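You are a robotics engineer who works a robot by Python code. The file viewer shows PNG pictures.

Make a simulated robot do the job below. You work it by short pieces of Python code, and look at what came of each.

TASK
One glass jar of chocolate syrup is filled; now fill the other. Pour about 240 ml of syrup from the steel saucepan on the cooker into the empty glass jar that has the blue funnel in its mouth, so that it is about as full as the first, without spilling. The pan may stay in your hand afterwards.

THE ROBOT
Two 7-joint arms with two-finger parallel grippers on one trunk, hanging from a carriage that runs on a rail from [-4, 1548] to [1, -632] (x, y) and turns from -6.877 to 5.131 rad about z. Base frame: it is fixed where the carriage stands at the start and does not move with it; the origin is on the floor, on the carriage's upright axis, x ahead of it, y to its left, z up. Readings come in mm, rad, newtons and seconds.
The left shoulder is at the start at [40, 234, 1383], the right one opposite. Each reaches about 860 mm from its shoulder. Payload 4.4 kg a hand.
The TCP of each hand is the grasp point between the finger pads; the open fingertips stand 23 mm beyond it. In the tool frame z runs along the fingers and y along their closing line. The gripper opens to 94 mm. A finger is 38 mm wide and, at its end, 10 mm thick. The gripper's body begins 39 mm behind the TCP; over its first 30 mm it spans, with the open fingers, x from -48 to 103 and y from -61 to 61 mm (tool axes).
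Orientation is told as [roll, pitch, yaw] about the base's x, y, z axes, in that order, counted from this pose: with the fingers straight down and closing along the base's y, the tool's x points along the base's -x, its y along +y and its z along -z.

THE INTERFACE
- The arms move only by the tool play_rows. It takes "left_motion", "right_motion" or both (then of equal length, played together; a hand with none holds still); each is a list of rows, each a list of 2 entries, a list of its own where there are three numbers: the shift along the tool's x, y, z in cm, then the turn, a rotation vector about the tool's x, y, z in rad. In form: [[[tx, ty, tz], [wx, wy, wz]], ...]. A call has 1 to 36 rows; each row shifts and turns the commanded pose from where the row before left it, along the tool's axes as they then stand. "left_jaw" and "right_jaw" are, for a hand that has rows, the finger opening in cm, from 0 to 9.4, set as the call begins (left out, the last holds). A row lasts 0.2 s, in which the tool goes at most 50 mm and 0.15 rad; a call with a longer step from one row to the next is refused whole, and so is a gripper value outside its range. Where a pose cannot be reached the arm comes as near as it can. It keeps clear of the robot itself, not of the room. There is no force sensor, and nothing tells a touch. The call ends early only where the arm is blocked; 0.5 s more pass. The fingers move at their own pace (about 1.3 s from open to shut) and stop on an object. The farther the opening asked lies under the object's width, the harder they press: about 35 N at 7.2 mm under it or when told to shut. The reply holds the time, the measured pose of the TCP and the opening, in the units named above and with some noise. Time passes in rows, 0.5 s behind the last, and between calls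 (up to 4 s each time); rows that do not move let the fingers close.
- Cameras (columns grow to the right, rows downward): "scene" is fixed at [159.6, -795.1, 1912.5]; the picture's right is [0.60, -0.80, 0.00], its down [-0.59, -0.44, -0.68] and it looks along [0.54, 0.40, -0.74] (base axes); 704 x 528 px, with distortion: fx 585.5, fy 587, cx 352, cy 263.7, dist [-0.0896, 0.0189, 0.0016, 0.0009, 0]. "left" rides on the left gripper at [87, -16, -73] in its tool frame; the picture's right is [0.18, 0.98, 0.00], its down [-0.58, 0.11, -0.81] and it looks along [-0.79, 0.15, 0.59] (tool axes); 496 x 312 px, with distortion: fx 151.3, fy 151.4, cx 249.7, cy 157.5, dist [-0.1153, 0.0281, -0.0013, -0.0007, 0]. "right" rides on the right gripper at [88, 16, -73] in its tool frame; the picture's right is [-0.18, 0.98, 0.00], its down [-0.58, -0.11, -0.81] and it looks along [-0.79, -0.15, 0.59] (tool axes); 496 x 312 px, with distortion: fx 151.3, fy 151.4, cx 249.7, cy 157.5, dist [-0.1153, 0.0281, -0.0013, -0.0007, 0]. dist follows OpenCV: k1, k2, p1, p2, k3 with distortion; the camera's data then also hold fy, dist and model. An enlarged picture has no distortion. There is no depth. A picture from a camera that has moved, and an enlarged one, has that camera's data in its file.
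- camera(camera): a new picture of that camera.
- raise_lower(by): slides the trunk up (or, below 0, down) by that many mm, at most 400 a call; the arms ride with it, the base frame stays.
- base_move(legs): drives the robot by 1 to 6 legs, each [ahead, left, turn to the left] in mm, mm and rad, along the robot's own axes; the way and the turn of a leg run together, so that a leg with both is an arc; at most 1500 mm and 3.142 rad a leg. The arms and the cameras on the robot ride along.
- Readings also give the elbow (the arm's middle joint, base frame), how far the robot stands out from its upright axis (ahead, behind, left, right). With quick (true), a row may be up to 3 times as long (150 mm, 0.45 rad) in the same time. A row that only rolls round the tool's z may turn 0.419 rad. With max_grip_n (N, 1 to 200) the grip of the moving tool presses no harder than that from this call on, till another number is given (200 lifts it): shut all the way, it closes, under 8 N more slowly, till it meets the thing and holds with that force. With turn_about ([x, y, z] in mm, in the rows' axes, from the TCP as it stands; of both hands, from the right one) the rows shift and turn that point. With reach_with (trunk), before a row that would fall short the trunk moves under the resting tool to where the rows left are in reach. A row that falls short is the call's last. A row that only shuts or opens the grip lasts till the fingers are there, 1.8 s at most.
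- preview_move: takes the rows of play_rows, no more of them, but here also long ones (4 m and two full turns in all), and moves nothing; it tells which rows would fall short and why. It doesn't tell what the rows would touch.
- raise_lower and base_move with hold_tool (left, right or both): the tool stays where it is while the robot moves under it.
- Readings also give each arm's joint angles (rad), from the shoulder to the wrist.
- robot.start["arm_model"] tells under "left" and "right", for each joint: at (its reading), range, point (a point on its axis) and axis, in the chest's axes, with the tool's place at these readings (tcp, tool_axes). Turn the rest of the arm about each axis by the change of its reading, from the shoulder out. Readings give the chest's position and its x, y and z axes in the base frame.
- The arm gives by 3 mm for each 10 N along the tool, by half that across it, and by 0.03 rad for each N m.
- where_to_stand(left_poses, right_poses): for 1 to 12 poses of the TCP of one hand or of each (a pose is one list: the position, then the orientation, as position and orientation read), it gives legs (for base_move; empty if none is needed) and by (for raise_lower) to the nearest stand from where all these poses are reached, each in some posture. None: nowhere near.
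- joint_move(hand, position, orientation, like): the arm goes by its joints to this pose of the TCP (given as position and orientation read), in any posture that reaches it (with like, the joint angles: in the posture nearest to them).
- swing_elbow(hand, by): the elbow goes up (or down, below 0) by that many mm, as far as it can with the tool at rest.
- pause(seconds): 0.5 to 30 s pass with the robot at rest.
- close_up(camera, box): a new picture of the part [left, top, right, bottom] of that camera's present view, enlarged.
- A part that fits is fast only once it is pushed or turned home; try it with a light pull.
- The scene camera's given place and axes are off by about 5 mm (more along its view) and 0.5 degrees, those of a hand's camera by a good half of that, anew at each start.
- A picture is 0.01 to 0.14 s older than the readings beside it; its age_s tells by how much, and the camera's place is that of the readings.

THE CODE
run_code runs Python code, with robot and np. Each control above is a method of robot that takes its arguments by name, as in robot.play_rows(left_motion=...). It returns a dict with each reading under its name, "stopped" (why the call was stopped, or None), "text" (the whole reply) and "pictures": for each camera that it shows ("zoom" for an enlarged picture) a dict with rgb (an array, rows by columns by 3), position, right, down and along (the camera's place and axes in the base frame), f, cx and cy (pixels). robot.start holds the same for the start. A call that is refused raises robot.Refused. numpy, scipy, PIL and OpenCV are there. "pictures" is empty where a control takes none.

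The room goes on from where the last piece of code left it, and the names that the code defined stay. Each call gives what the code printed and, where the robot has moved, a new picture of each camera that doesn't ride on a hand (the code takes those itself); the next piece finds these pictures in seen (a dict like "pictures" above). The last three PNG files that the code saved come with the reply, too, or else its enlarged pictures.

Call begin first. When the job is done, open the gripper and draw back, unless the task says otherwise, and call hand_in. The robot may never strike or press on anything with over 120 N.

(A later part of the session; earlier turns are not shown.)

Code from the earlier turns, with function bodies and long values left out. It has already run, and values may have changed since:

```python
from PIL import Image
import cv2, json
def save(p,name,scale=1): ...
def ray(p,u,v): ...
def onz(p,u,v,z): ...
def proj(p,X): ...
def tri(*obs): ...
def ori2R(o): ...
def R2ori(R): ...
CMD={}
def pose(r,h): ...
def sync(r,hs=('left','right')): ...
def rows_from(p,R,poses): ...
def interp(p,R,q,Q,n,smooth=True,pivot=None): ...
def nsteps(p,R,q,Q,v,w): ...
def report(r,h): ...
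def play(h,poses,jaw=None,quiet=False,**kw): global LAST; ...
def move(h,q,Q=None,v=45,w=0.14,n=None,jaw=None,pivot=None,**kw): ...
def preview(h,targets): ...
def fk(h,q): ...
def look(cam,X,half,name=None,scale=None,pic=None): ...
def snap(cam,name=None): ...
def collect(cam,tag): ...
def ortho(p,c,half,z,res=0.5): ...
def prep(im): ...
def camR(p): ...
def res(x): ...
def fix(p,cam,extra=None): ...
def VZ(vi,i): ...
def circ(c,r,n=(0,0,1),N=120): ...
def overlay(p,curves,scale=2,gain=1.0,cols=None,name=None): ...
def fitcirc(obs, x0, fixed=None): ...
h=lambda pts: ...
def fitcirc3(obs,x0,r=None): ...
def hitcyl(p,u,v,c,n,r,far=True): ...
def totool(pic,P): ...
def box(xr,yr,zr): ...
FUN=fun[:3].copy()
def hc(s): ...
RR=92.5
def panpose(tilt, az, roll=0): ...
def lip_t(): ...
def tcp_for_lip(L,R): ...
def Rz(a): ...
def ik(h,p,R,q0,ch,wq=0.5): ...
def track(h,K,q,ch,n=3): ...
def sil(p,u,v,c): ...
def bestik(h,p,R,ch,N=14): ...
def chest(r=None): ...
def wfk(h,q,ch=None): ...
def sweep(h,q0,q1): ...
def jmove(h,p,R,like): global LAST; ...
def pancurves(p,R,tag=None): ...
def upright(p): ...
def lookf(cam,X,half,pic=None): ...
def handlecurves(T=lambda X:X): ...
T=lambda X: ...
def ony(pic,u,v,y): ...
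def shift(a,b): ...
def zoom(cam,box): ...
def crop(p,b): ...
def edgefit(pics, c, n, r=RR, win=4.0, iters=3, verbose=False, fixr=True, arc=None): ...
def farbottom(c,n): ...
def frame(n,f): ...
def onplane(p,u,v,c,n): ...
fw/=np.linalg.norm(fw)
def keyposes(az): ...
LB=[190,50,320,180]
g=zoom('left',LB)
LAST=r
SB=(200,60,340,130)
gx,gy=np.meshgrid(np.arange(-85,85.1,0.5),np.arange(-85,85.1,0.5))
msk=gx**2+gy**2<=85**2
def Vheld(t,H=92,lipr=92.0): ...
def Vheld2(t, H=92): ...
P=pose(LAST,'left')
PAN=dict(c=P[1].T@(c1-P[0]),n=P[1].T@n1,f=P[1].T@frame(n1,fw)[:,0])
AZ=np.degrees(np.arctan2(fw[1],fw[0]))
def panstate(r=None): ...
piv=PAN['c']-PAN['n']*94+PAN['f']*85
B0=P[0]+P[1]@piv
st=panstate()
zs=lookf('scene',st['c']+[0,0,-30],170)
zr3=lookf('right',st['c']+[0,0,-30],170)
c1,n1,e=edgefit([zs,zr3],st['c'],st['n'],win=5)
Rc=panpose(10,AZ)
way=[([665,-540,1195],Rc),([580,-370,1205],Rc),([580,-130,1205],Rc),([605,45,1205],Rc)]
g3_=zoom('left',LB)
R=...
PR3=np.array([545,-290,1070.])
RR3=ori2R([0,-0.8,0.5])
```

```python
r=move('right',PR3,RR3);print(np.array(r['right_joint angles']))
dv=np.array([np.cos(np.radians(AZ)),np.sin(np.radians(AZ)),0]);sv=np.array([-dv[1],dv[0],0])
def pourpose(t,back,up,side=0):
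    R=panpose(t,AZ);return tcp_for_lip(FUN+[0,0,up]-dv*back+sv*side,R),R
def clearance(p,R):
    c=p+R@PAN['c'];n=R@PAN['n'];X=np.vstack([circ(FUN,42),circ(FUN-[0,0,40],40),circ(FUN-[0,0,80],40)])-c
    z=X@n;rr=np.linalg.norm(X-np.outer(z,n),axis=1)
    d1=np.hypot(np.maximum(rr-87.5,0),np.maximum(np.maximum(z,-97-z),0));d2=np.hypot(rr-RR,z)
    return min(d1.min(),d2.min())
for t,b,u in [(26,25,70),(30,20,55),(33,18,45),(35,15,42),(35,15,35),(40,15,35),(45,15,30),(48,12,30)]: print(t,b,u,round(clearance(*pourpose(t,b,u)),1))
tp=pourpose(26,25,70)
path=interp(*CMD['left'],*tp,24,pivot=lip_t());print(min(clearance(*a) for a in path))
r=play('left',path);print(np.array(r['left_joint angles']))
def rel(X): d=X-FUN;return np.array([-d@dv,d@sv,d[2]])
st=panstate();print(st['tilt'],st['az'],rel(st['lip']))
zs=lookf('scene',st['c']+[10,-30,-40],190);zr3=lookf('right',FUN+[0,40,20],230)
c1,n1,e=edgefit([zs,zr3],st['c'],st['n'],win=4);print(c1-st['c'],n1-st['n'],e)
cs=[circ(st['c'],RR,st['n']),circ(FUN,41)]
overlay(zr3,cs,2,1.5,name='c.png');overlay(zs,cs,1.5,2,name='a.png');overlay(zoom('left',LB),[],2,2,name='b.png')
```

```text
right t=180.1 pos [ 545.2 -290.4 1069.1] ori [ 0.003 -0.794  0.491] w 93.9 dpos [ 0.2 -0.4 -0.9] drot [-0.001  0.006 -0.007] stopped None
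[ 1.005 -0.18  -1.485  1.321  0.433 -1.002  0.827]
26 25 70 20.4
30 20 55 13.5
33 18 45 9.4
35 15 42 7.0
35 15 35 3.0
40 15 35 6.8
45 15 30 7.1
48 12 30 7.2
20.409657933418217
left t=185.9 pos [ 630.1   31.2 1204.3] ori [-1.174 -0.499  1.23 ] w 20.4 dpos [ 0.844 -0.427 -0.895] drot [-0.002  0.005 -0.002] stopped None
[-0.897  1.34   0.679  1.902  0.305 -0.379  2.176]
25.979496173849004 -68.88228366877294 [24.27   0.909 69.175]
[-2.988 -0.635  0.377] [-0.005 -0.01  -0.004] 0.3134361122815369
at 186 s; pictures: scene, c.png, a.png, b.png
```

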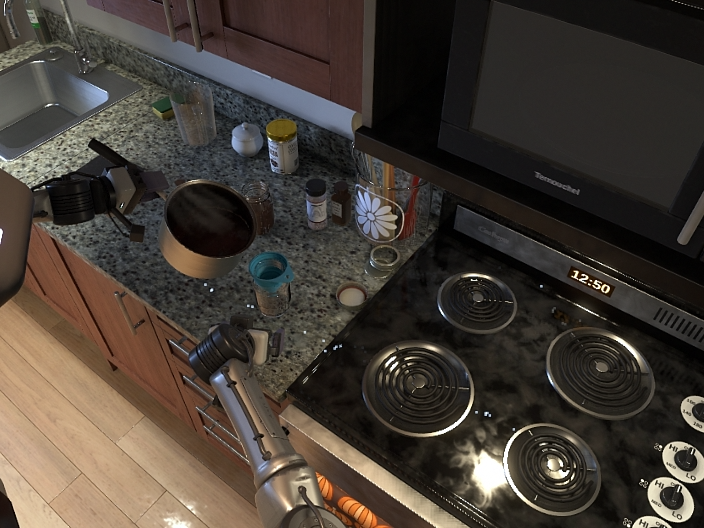

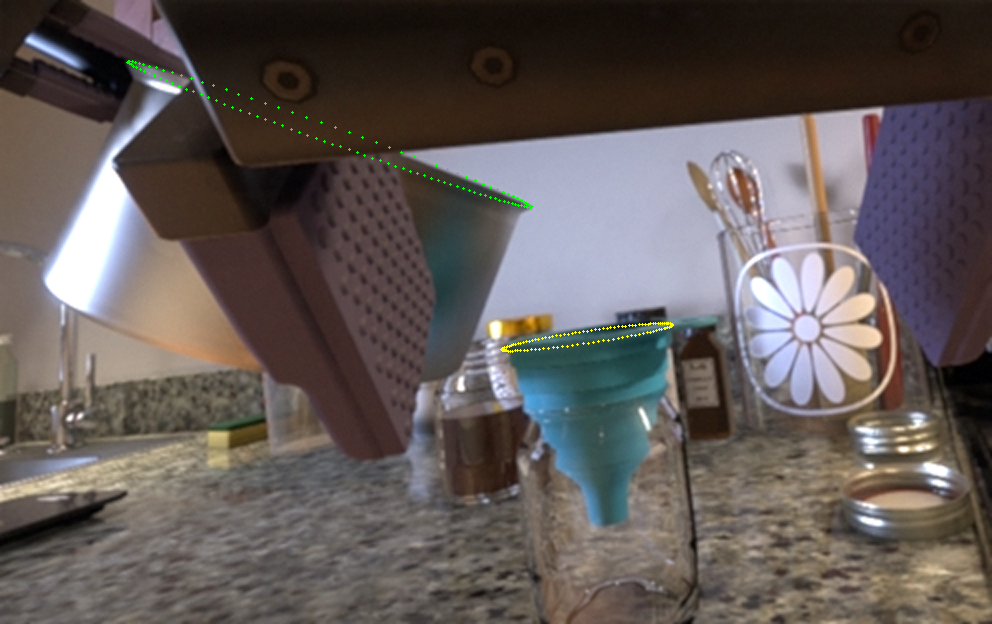

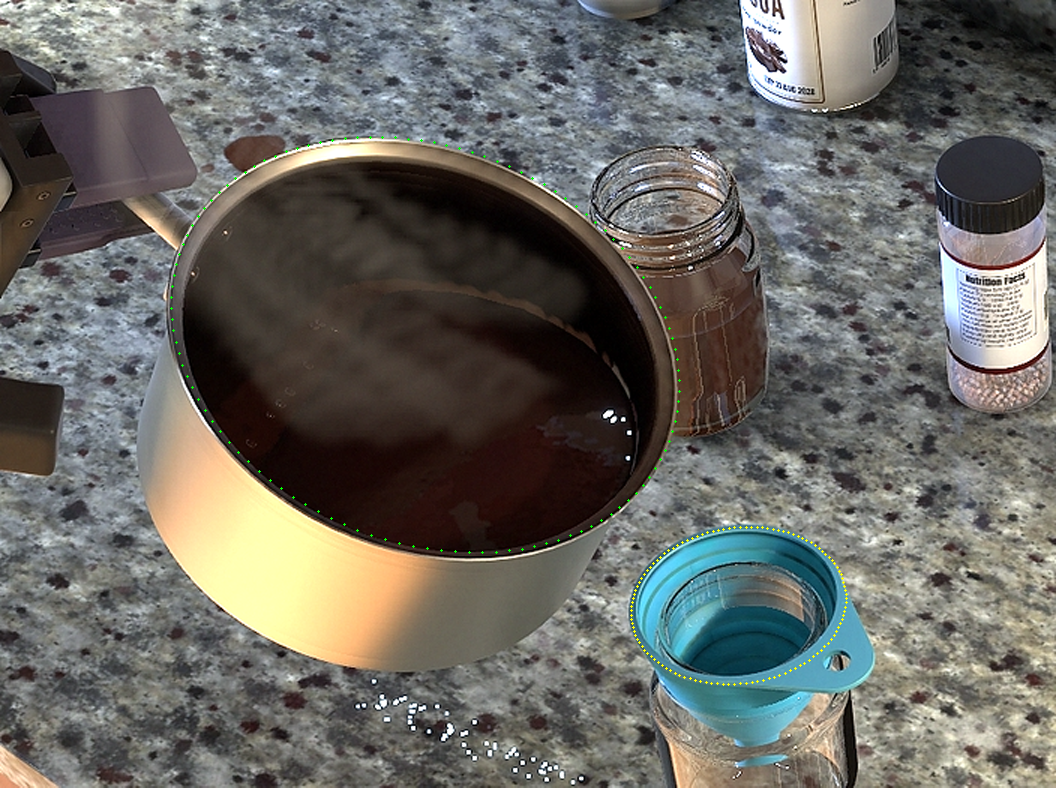

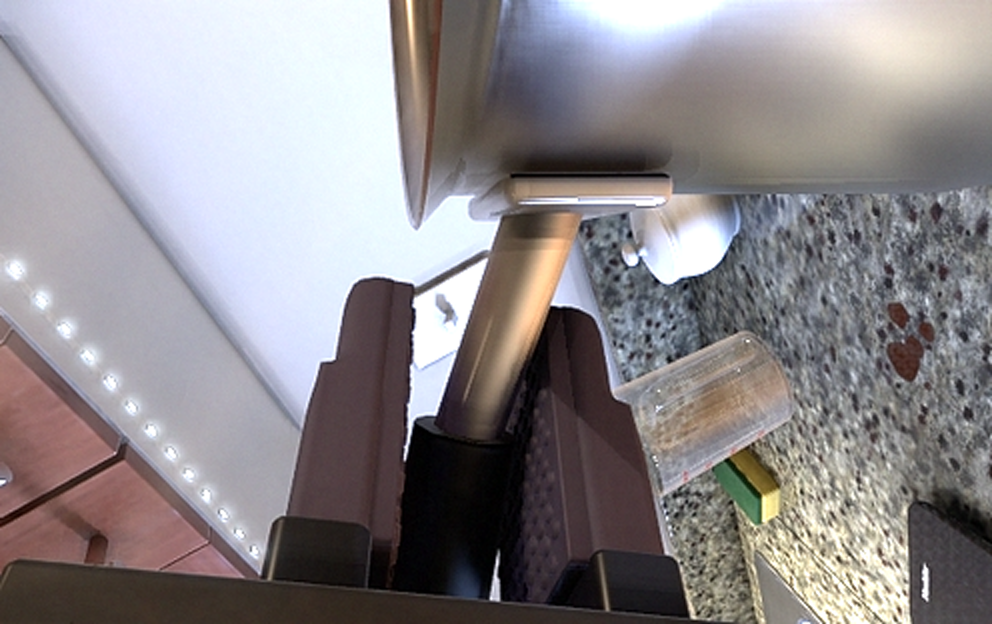

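```python
zs2=lookf('scene',st['c']+[0,0,-10],130);zr4=lookf('right',st['lip']+[0,20,0],90)
c1,n1,e=edgefit([zs2,zr4],c1,n1,win=2.5);print(c1-st['c'],n1-st['n'],e)
P=pose(LAST,'left');fdir=frame(n1,dv)[:,0]
PAN=dict(c=P[1].T@(c1-P[0]),n=P[1].T@n1,f=P[1].T@fdir)
st=panstate();print(st['tilt'],st['az'],rel(st['lip']))
zl_=[hitcyl(zs,u/1.5,v/1.5,c1,n1,85)[2] for u,v in [(633,420),(620,380),(600,358),(540,322),(450,294)]];print(np.array(zl_)-st['lip'][2])
def Vlevel(t,dz,H=92):
    # volume when the surface is dz below the lip
    tt=np.tan(np.radians(t));return np.clip(H+(gx-92)*tt-dz/np.cos(np.radians(t)),0,None)[msk].sum()*0.25/1000
dz=-np.median(np.array(zl_)-st['lip'][2]);print(dz,Vlevel(st['tilt'],dz))
cs=[circ(st['c'],RR,st['n'])]
overlay(zr4,cs,2,1.5,name='c.png');overlay(zs2,cs,1.5,2.5,name='a.png')
```

```text
[-3.049 -0.849  0.104] [-0.005 -0.006 -0.002] 0.2104428160463669
26.22319512735147 -69.7699445869895 [24.716 -3.531 68.925]
[-17.826 -16.826 -18.295 -20.637 -18.508]
18.29458012369787 615.1591755274542
at 186 s; pictures: c.png, a.png
```

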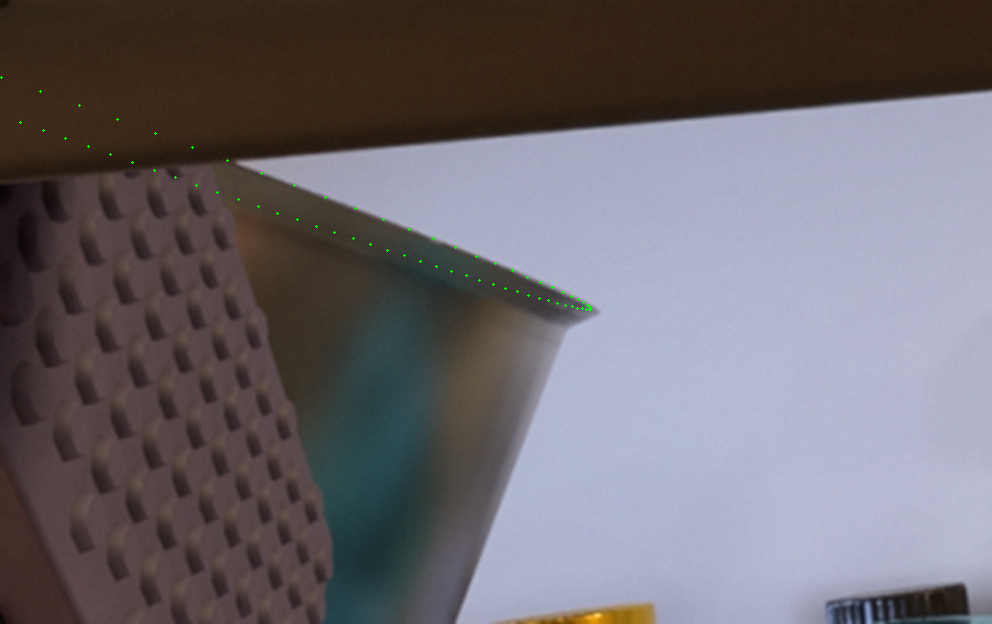

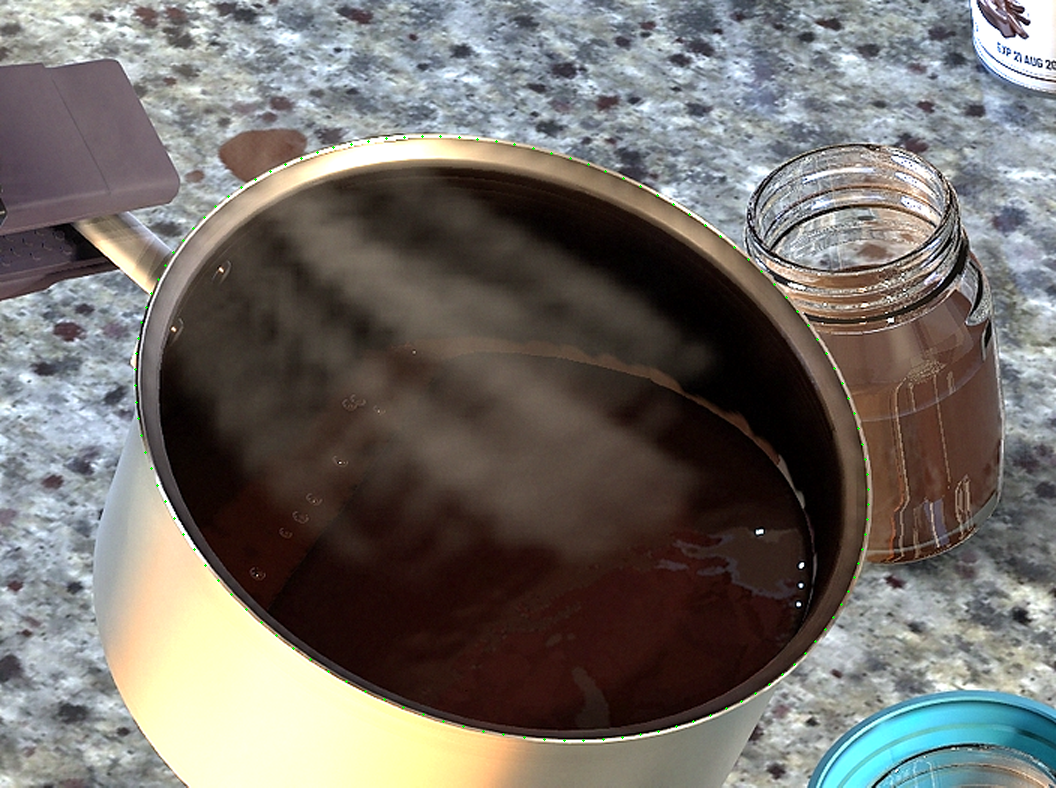

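```python
def upfor(t,back,cl=8.5):
    for u in np.arange(15,90,0.5):
        if clearance(*pourpose(t,back,u))>=cl: return u
BACK=13
print([(t,upfor(t,BACK)) for t in (33,36,38,42,46,50)])
pr_=snap('right');ps_=snap('scene')
def boxaround(p,X,half,asp):
    u,v=proj(p,X)[0];d=(np.array(X)-p['position'])@p['along'];hw=half*p['f']/d;hh=hw*asp
    return [int(u-hw),int(v-hh),int(u+hw),int(v+hh)]
RBX=boxaround(fix(pr_,'right'),FUN+[0,0,-35],165,312/496);SBX=boxaround(fix(ps_,'scene'),FUN+[-10,10,-10],120,528/704);print(RBX,SBX)
LOG=[]
def mon(r=None,name='m.png',over=True):
    r=r or LAST;st=panstate(r)
    zs=fix(zoom('scene',SBX),'scene');zr=upright(fix(zoom('right',RBX),'right'))
    LOG.append((r['clock'],st,zs,zr))
    print('t=%.1f tilt %.2f az %.1f lip'%(r['clock'],st['tilt'],st['az']),rel(st['lip']).round(1),'w',r['left_gripper_width'],'clear %.1f'%clearance(*pose(r,'left')),r['stopped'])
    a=overlay(zs,[],1,1.7);b=overlay(zr,[np.array([st['lip']]),np.array([FUN*[1,1,0]+[0,0,979]+sv*0+dv*s for s in (-42,42)])] if over else [],2,1.5)[:,200:800]
    b=cv2.resize(b,(int(b.shape[1]*a.shape[0]/b.shape[0]),a.shape[0]),interpolation=cv2.INTER_AREA)
    im=np.hstack([a,b])
    if name: Image.fromarray(im).save(name)
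    return im
TILT=26
def tiltto(t,n,back=None,up=None,side=0,smooth=True):
    global TILT
    back=BACK if back is None else back
    up=upfor(t,back) if up is None else up
    path=interp(*CMD['left'],*pourpose(t,back,up,side),n,smooth=smooth,pivot=lip_t())
    assert min(clearance(*a) for a in path)>5
    TILT=t
    return play('left',path,quiet=True)
tiltto(33,14);mon()
```

```text
[(33, np.float64(51.5)), (36, np.float64(46.0)), (38, np.float64(43.0)), (42, np.float64(37.5)), (46, np.float64(33.0)), (50, np.float64(29.0))]
[182, 48, 353, 156] [203, 226, 320, 313]
t=189.3 tilt 32.73 az -69.3 lip [12.6 -0.5 51.5] w 20.3 clear 8.1 None
at 189 s; pictures: scene, m.png
```

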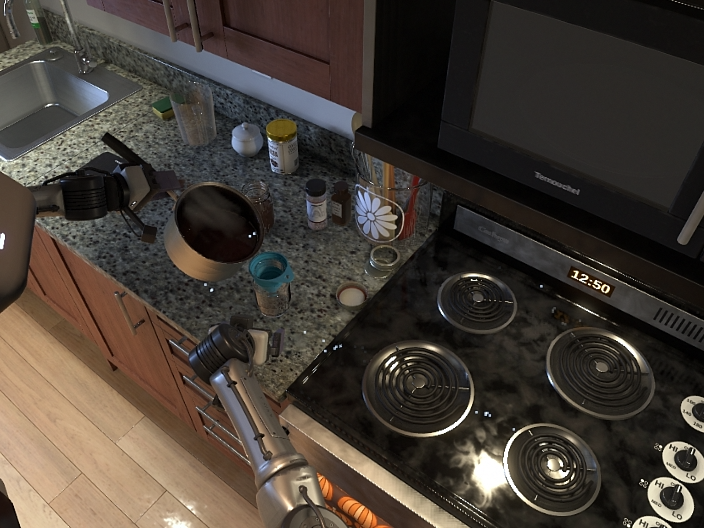

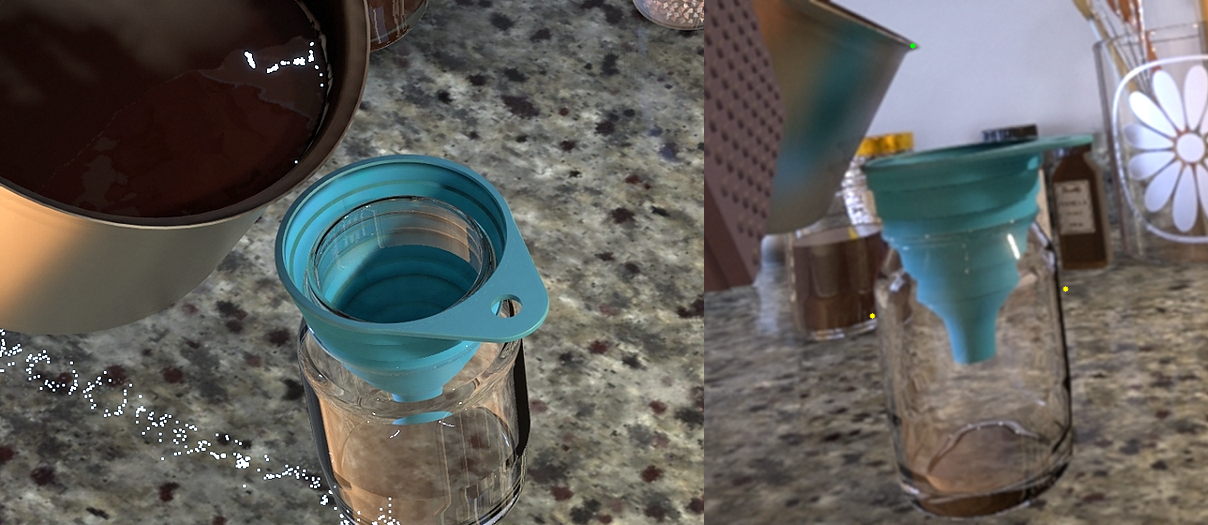

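```python
tiltto(35,7);a=mon(name=None)
tiltto(36,5);b=mon(name=None)
Image.fromarray(np.vstack([a,b])).save('m.png')
```

```text
t=191.7 tilt 34.86 az -69.1 lip [12.3  0.4 47.8] w 19.9 clear 7.9 None
t=192.8 tilt 35.63 az -69.2 lip [11.7 -0.  46.1] w 19.9 clear 7.2 None
at 193 s; pictures: scene, m.png
```

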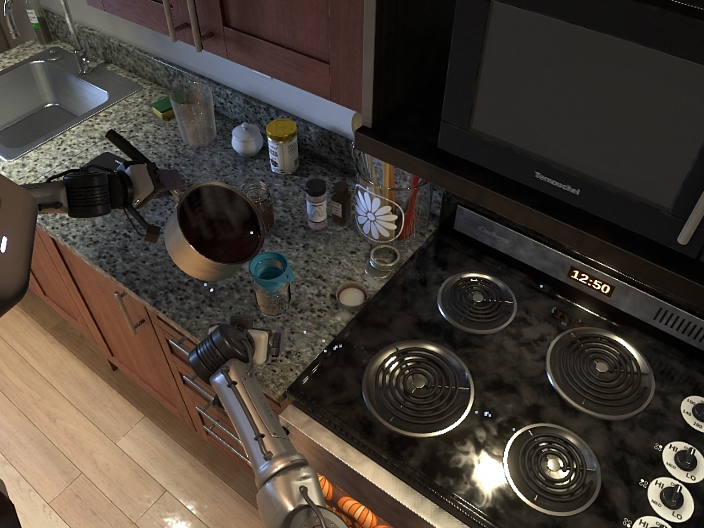

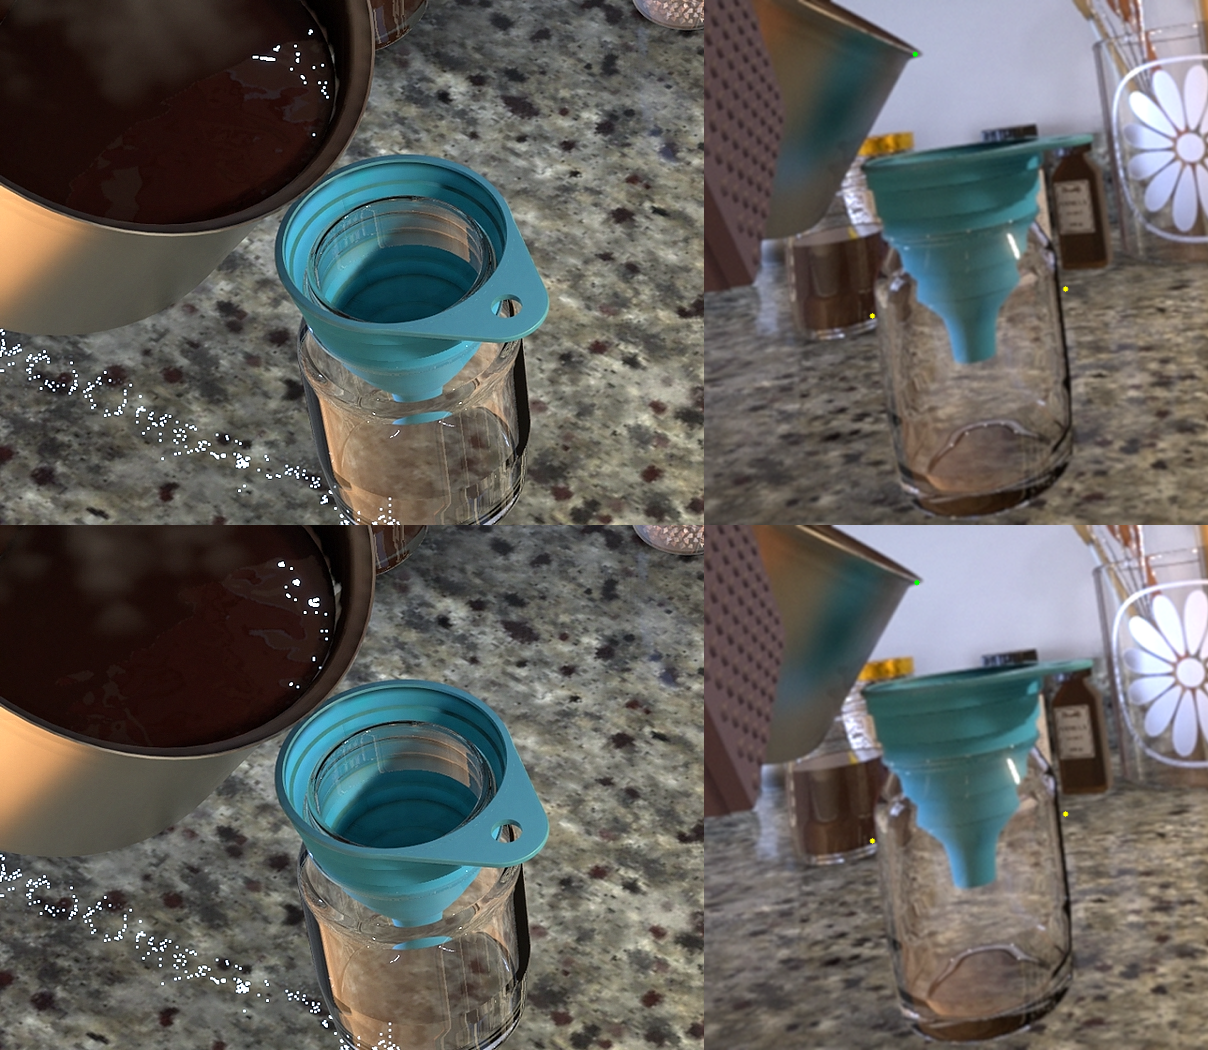

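```python
tiltto(37.3,6);a=mon(name=None)
LAST=robot.pause(seconds=1);b=mon(name=None)
Image.fromarray(np.vstack([a,b])).save('m.png')
```

```text
t=195.0 tilt 37.11 az -69.0 lip [11.1  0.3 43.2] w 19.9 clear 6.4 None
t=196.1 tilt 37.09 az -69.3 lip [11.3  0.  43. ] w 19.9 clear 6.5 None
at 196 s; pictures: scene, m.png
```

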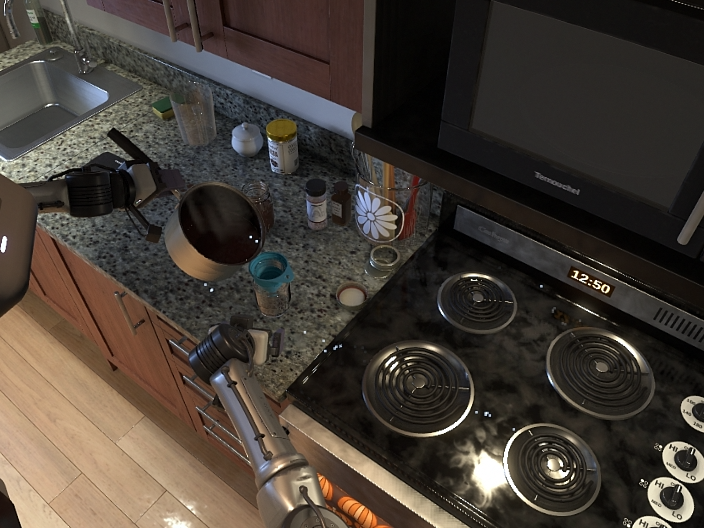

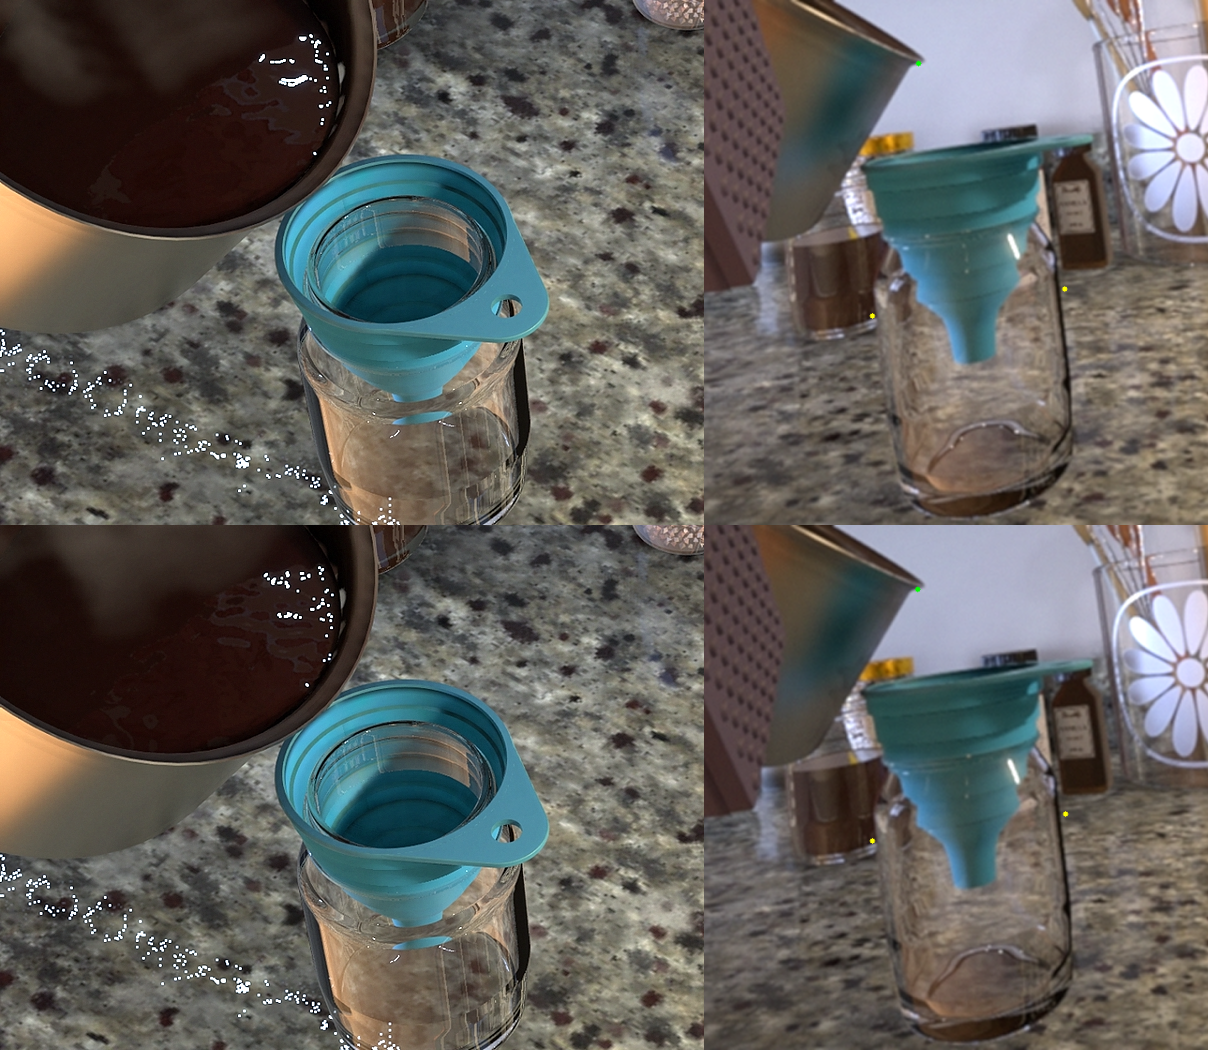

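```python
_,st,zs,zr=LOG[-1]
print([round(hitcyl(zs,u,v,st['c'],st['n'],85)[2]-st['lip'][2],1) for u,v in [(339,85),(333,45),(336,110)]])
BACK=14
tiltto(38.7,6);a=mon(name=None)
LAST=robot.pause(seconds=1);b=mon(name=None)
Image.fromarray(np.vstack([a,b])).save('m.png')
```

```text
[np.float64(-1.7), np.float64(-0.4), np.float64(-2.3)]
t=197.7 tilt 38.88 az -69.2 lip [14.7 -0.3 39.8] w 19.7 clear 8.7 None
t=198.8 tilt 38.76 az -69.3 lip [14.4  0.1 40.3] w 19.7 clear 8.7 None
at 199 s; pictures: scene, m.png
```

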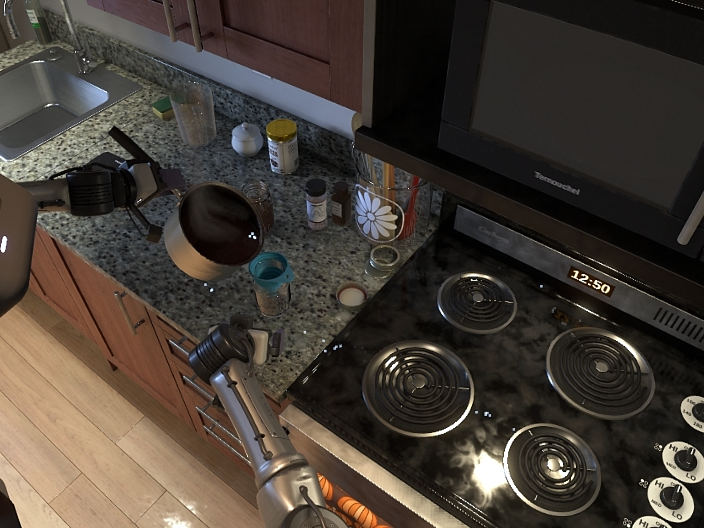

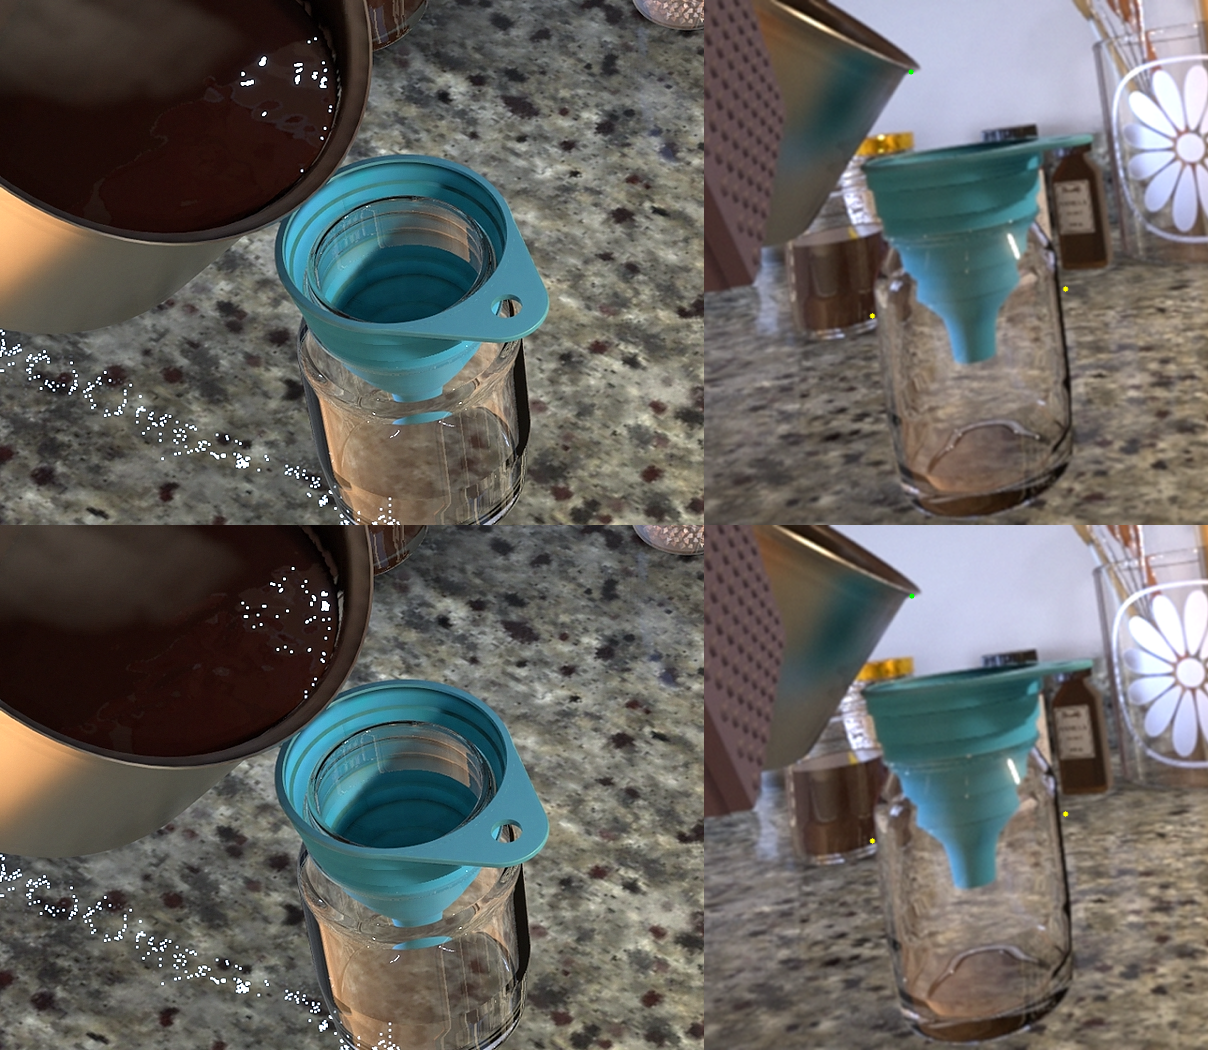

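```python
BACK=12
tiltto(40,6);a=mon(name=None)
LAST=robot.pause(seconds=1);b=mon(name=None)
Image.fromarray(np.vstack([a,b])).save('m.png')
```

```text
t=200.5 tilt 39.95 az -69.2 lip [11.6 -0.5 40.8] w 19.7 clear 7.9 None
t=201.5 tilt 39.95 az -69.2 lip [12.1  1.8 41.6] w 19.7 clear 8.8 None
at 202 s; pictures: scene, m.png
```

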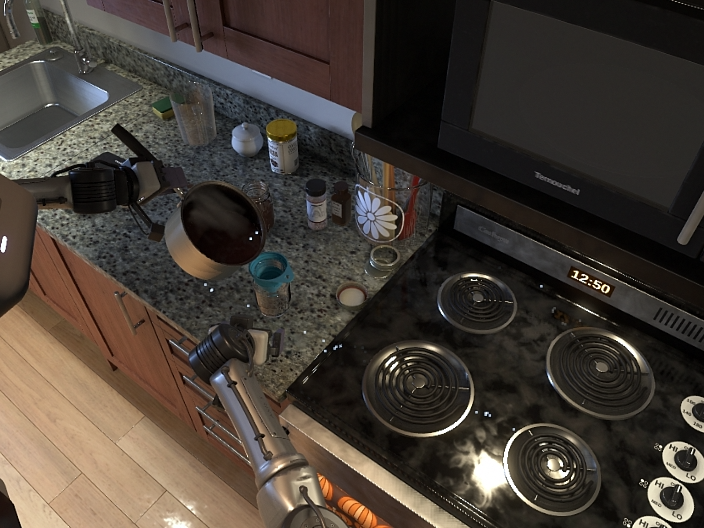

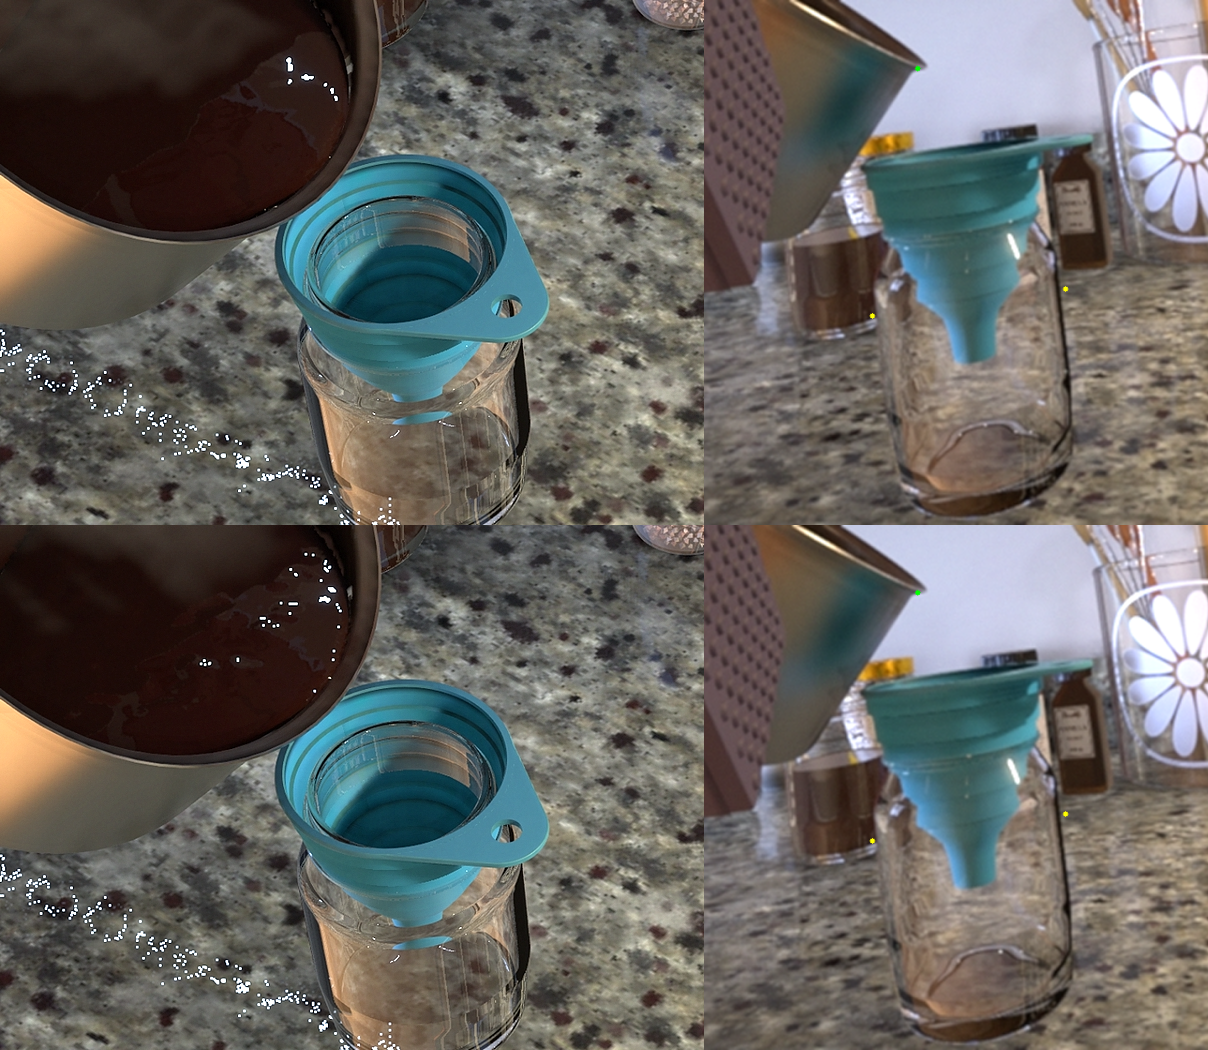

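```python
def refit(update=True,show=True):
    global PAN
    st=panstate()
    zs2=lookf('scene',st['c']+[0,0,-10],130);zr4=lookf('right',st['lip']+[0,20,0],90)
    c1,n1,e=edgefit([zs2,zr4],st['c'],st['n'],win=4);c1,n1,e=edgefit([zs2,zr4],c1,n1,win=2);print('dc',c1-st['c'],'dn',n1-st['n'],e)
    if update:
        P=pose(LAST,'left');PAN=dict(c=P[1].T@(c1-P[0]),n=P[1].T@n1,f=P[1].T@frame(n1,dv)[:,0])
        st=panstate();print(st['tilt'],st['az'],rel(st['lip']))
    if show:
        cs=[circ(c1,RR,n1)];overlay(zr4,cs,2,1.5,name='c.png');overlay(zs2,cs,1.5,2.5,name='a.png')
    return c1,n1
PAN_old=dict(PAN)
c1,n1=refit(False)
overlay(zoom('left',LB),[],2,2,name='b.png')
```

```text
dc [-1.779 -2.869  0.829] dn [-0.008  0.001  0.003] 0.19727126160396705
at 202 s; pictures: c.png, a.png, b.png
```

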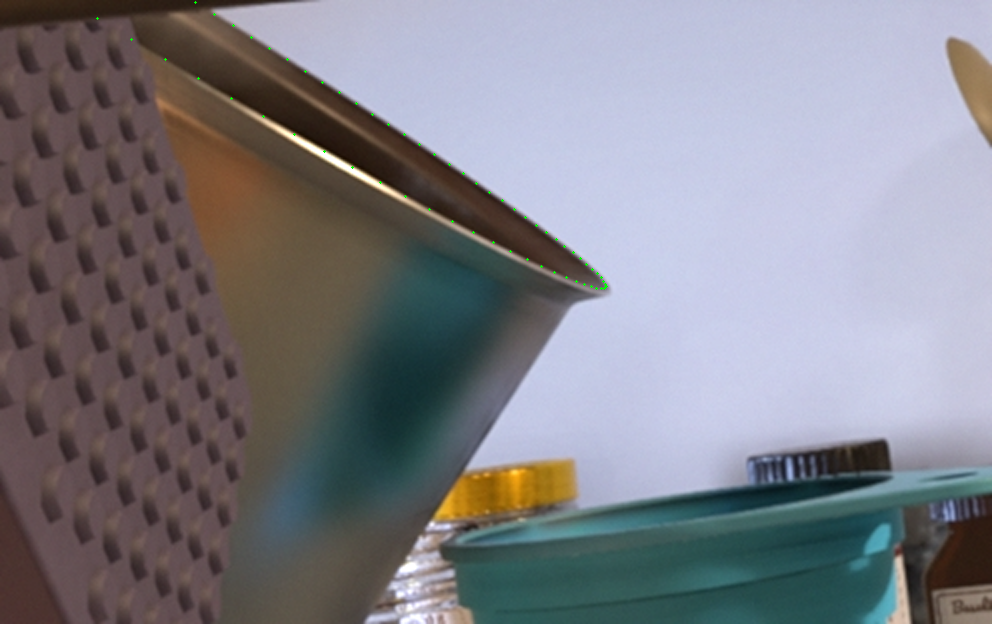

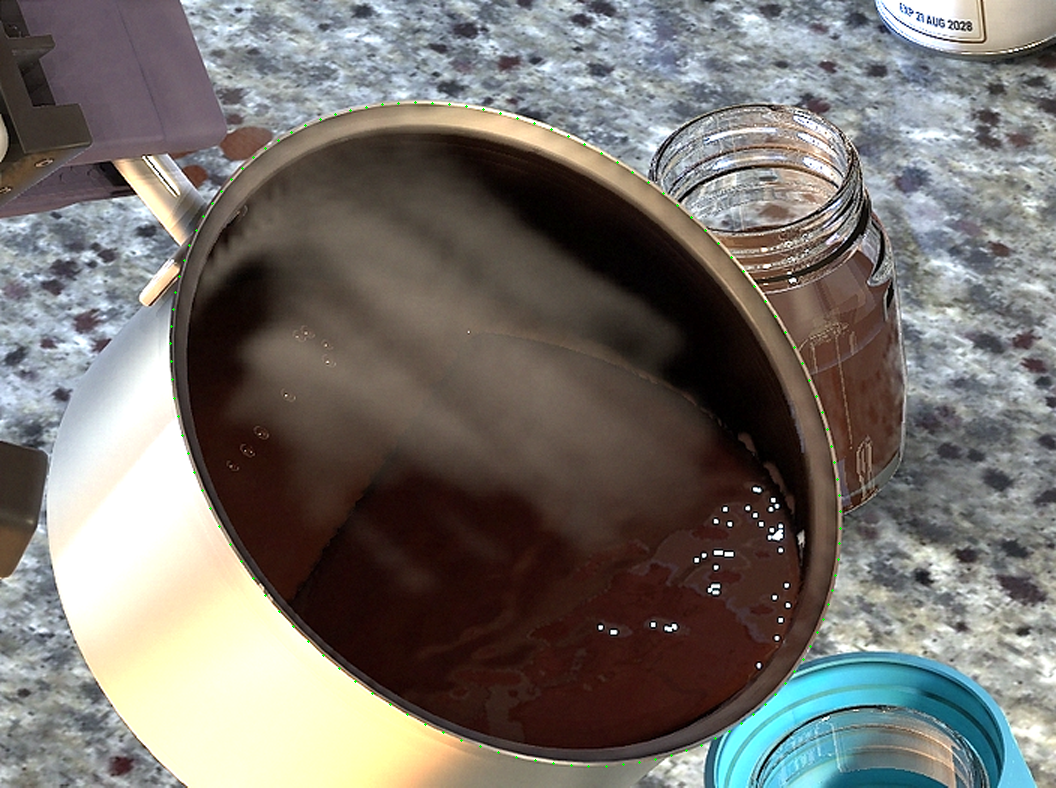

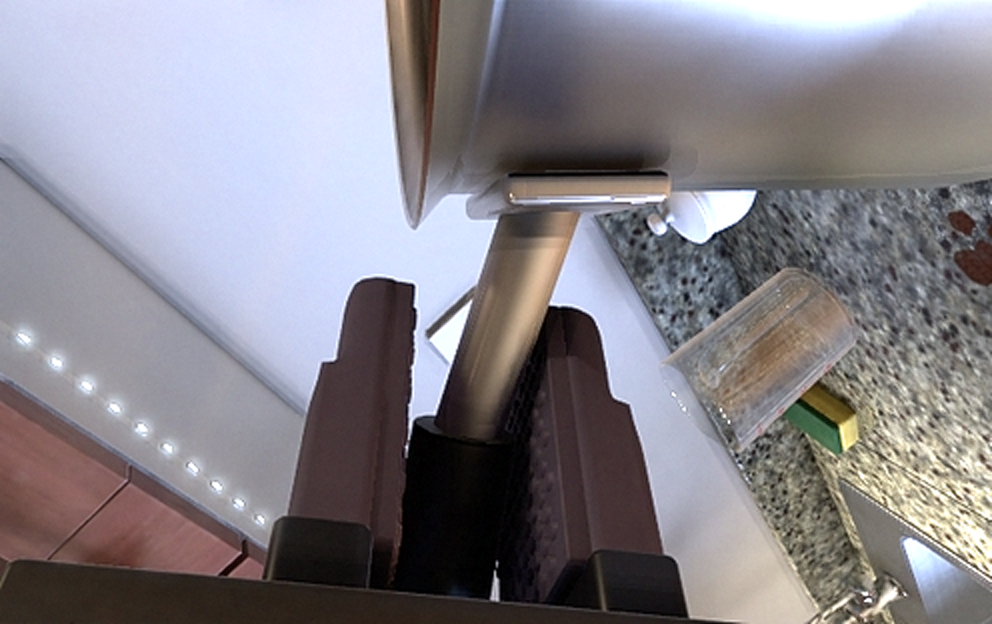

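```python
refit(True,False)
tiltto(41.2,6);a=mon(name=None)
LAST=robot.pause(seconds=1);b=mon(name=None)
Image.fromarray(np.vstack([a,b])).save('m.png')
```

```text
dc [-1.813 -2.917  0.867] dn [-0.008  0.     0.002] 0.23603379954268555
39.74058789357893 -69.86028487698336 [ 9.754 -1.706 42.711]
t=202.8 tilt 40.88 az -69.3 lip [10.2  1.4 40.7] w 19.6 clear 7.6 None
t=203.9 tilt 40.88 az -69.4 lip [10.4  1.5 40.7] w 19.6 clear 7.8 None
at 204 s; pictures: scene, m.png
```

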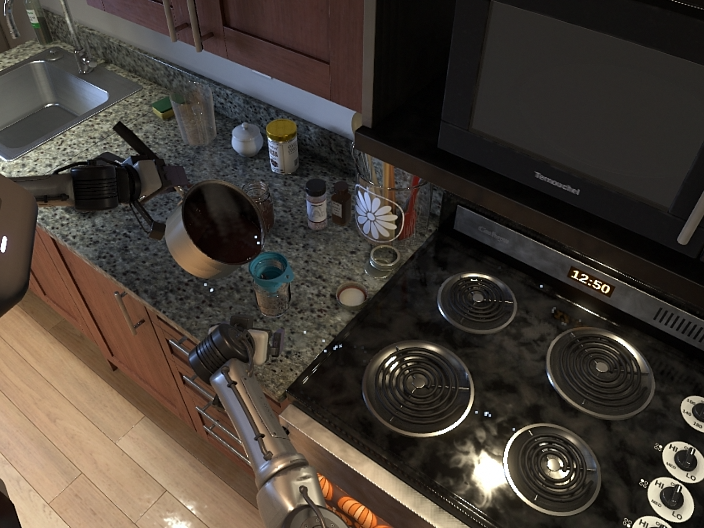

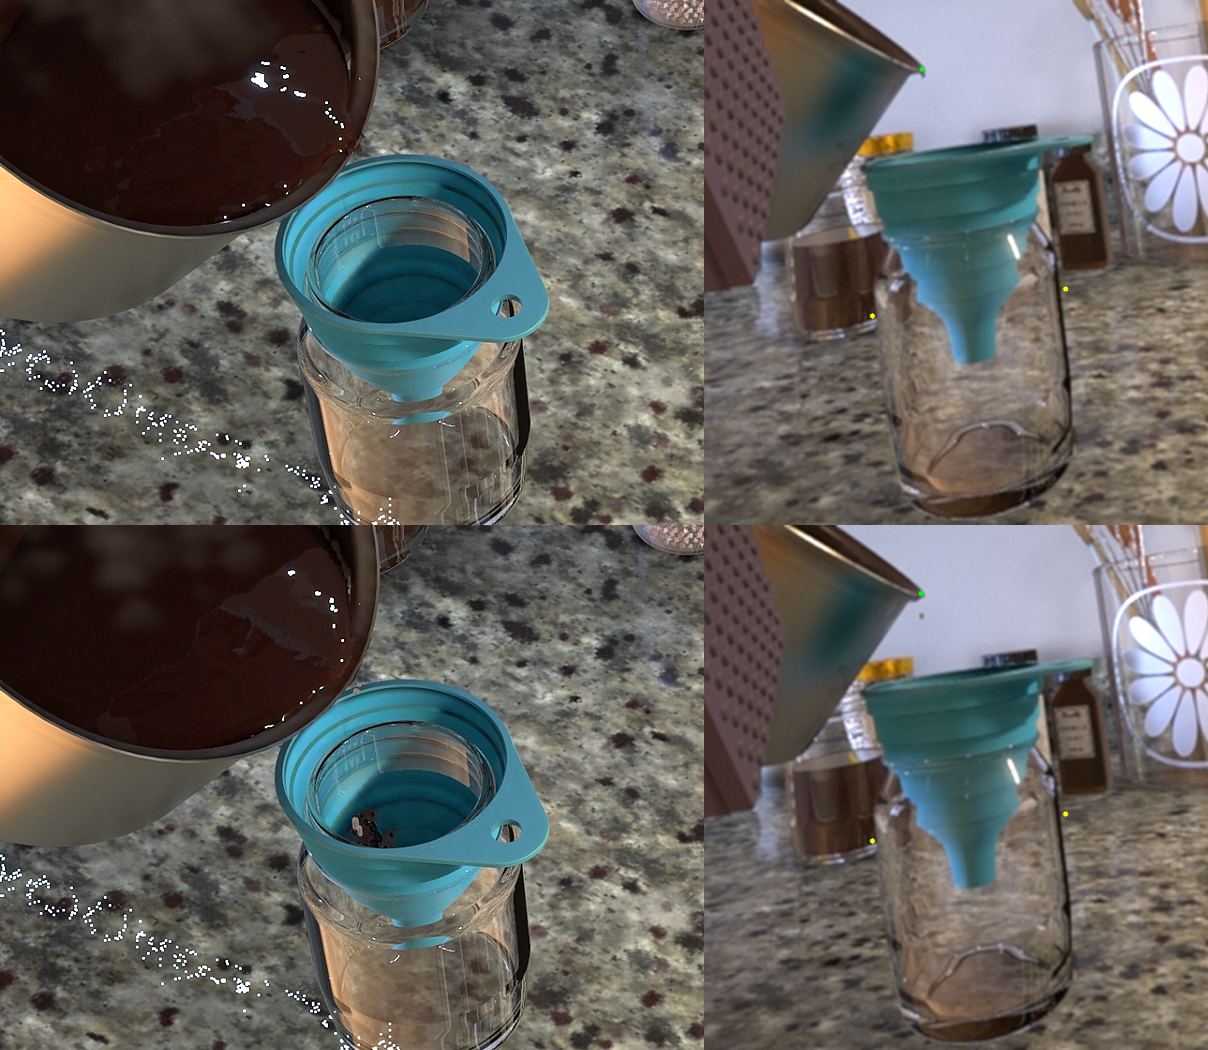

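```python
_,st,zs,zr=LOG[-1]
def rpix(u,v): # montage -> right zoom pixel
    k=624/525;return ((u-704)*k+200)/2,(v*k)/2
X,e=tri((zs,356,166),(zr,*rpix(922,91)));print('drop',rel(X),e,'lip px',proj(zs,st['lip']))
tiltto(42.5,6);a=mon(name=None)
LAST=robot.pause(seconds=1);b=mon(name=None)
Image.fromarray(np.vstack([a,b])).save('m.png')
```

```text
drop [12.034  3.253 30.597] [np.float64(0.8443935741156123), np.float64(0.8443935741155802)] lip px [[357.466 150.227]]
t=205.2 tilt 42.34 az -69.1 lip [12.1  0.3 38. ] w 19.6 clear 8.5 None
t=206.3 tilt 42.35 az -69.3 lip [12.1  0.4 38.1] w 19.6 clear 8.5 None
at 206 s; pictures: scene, m.png
```

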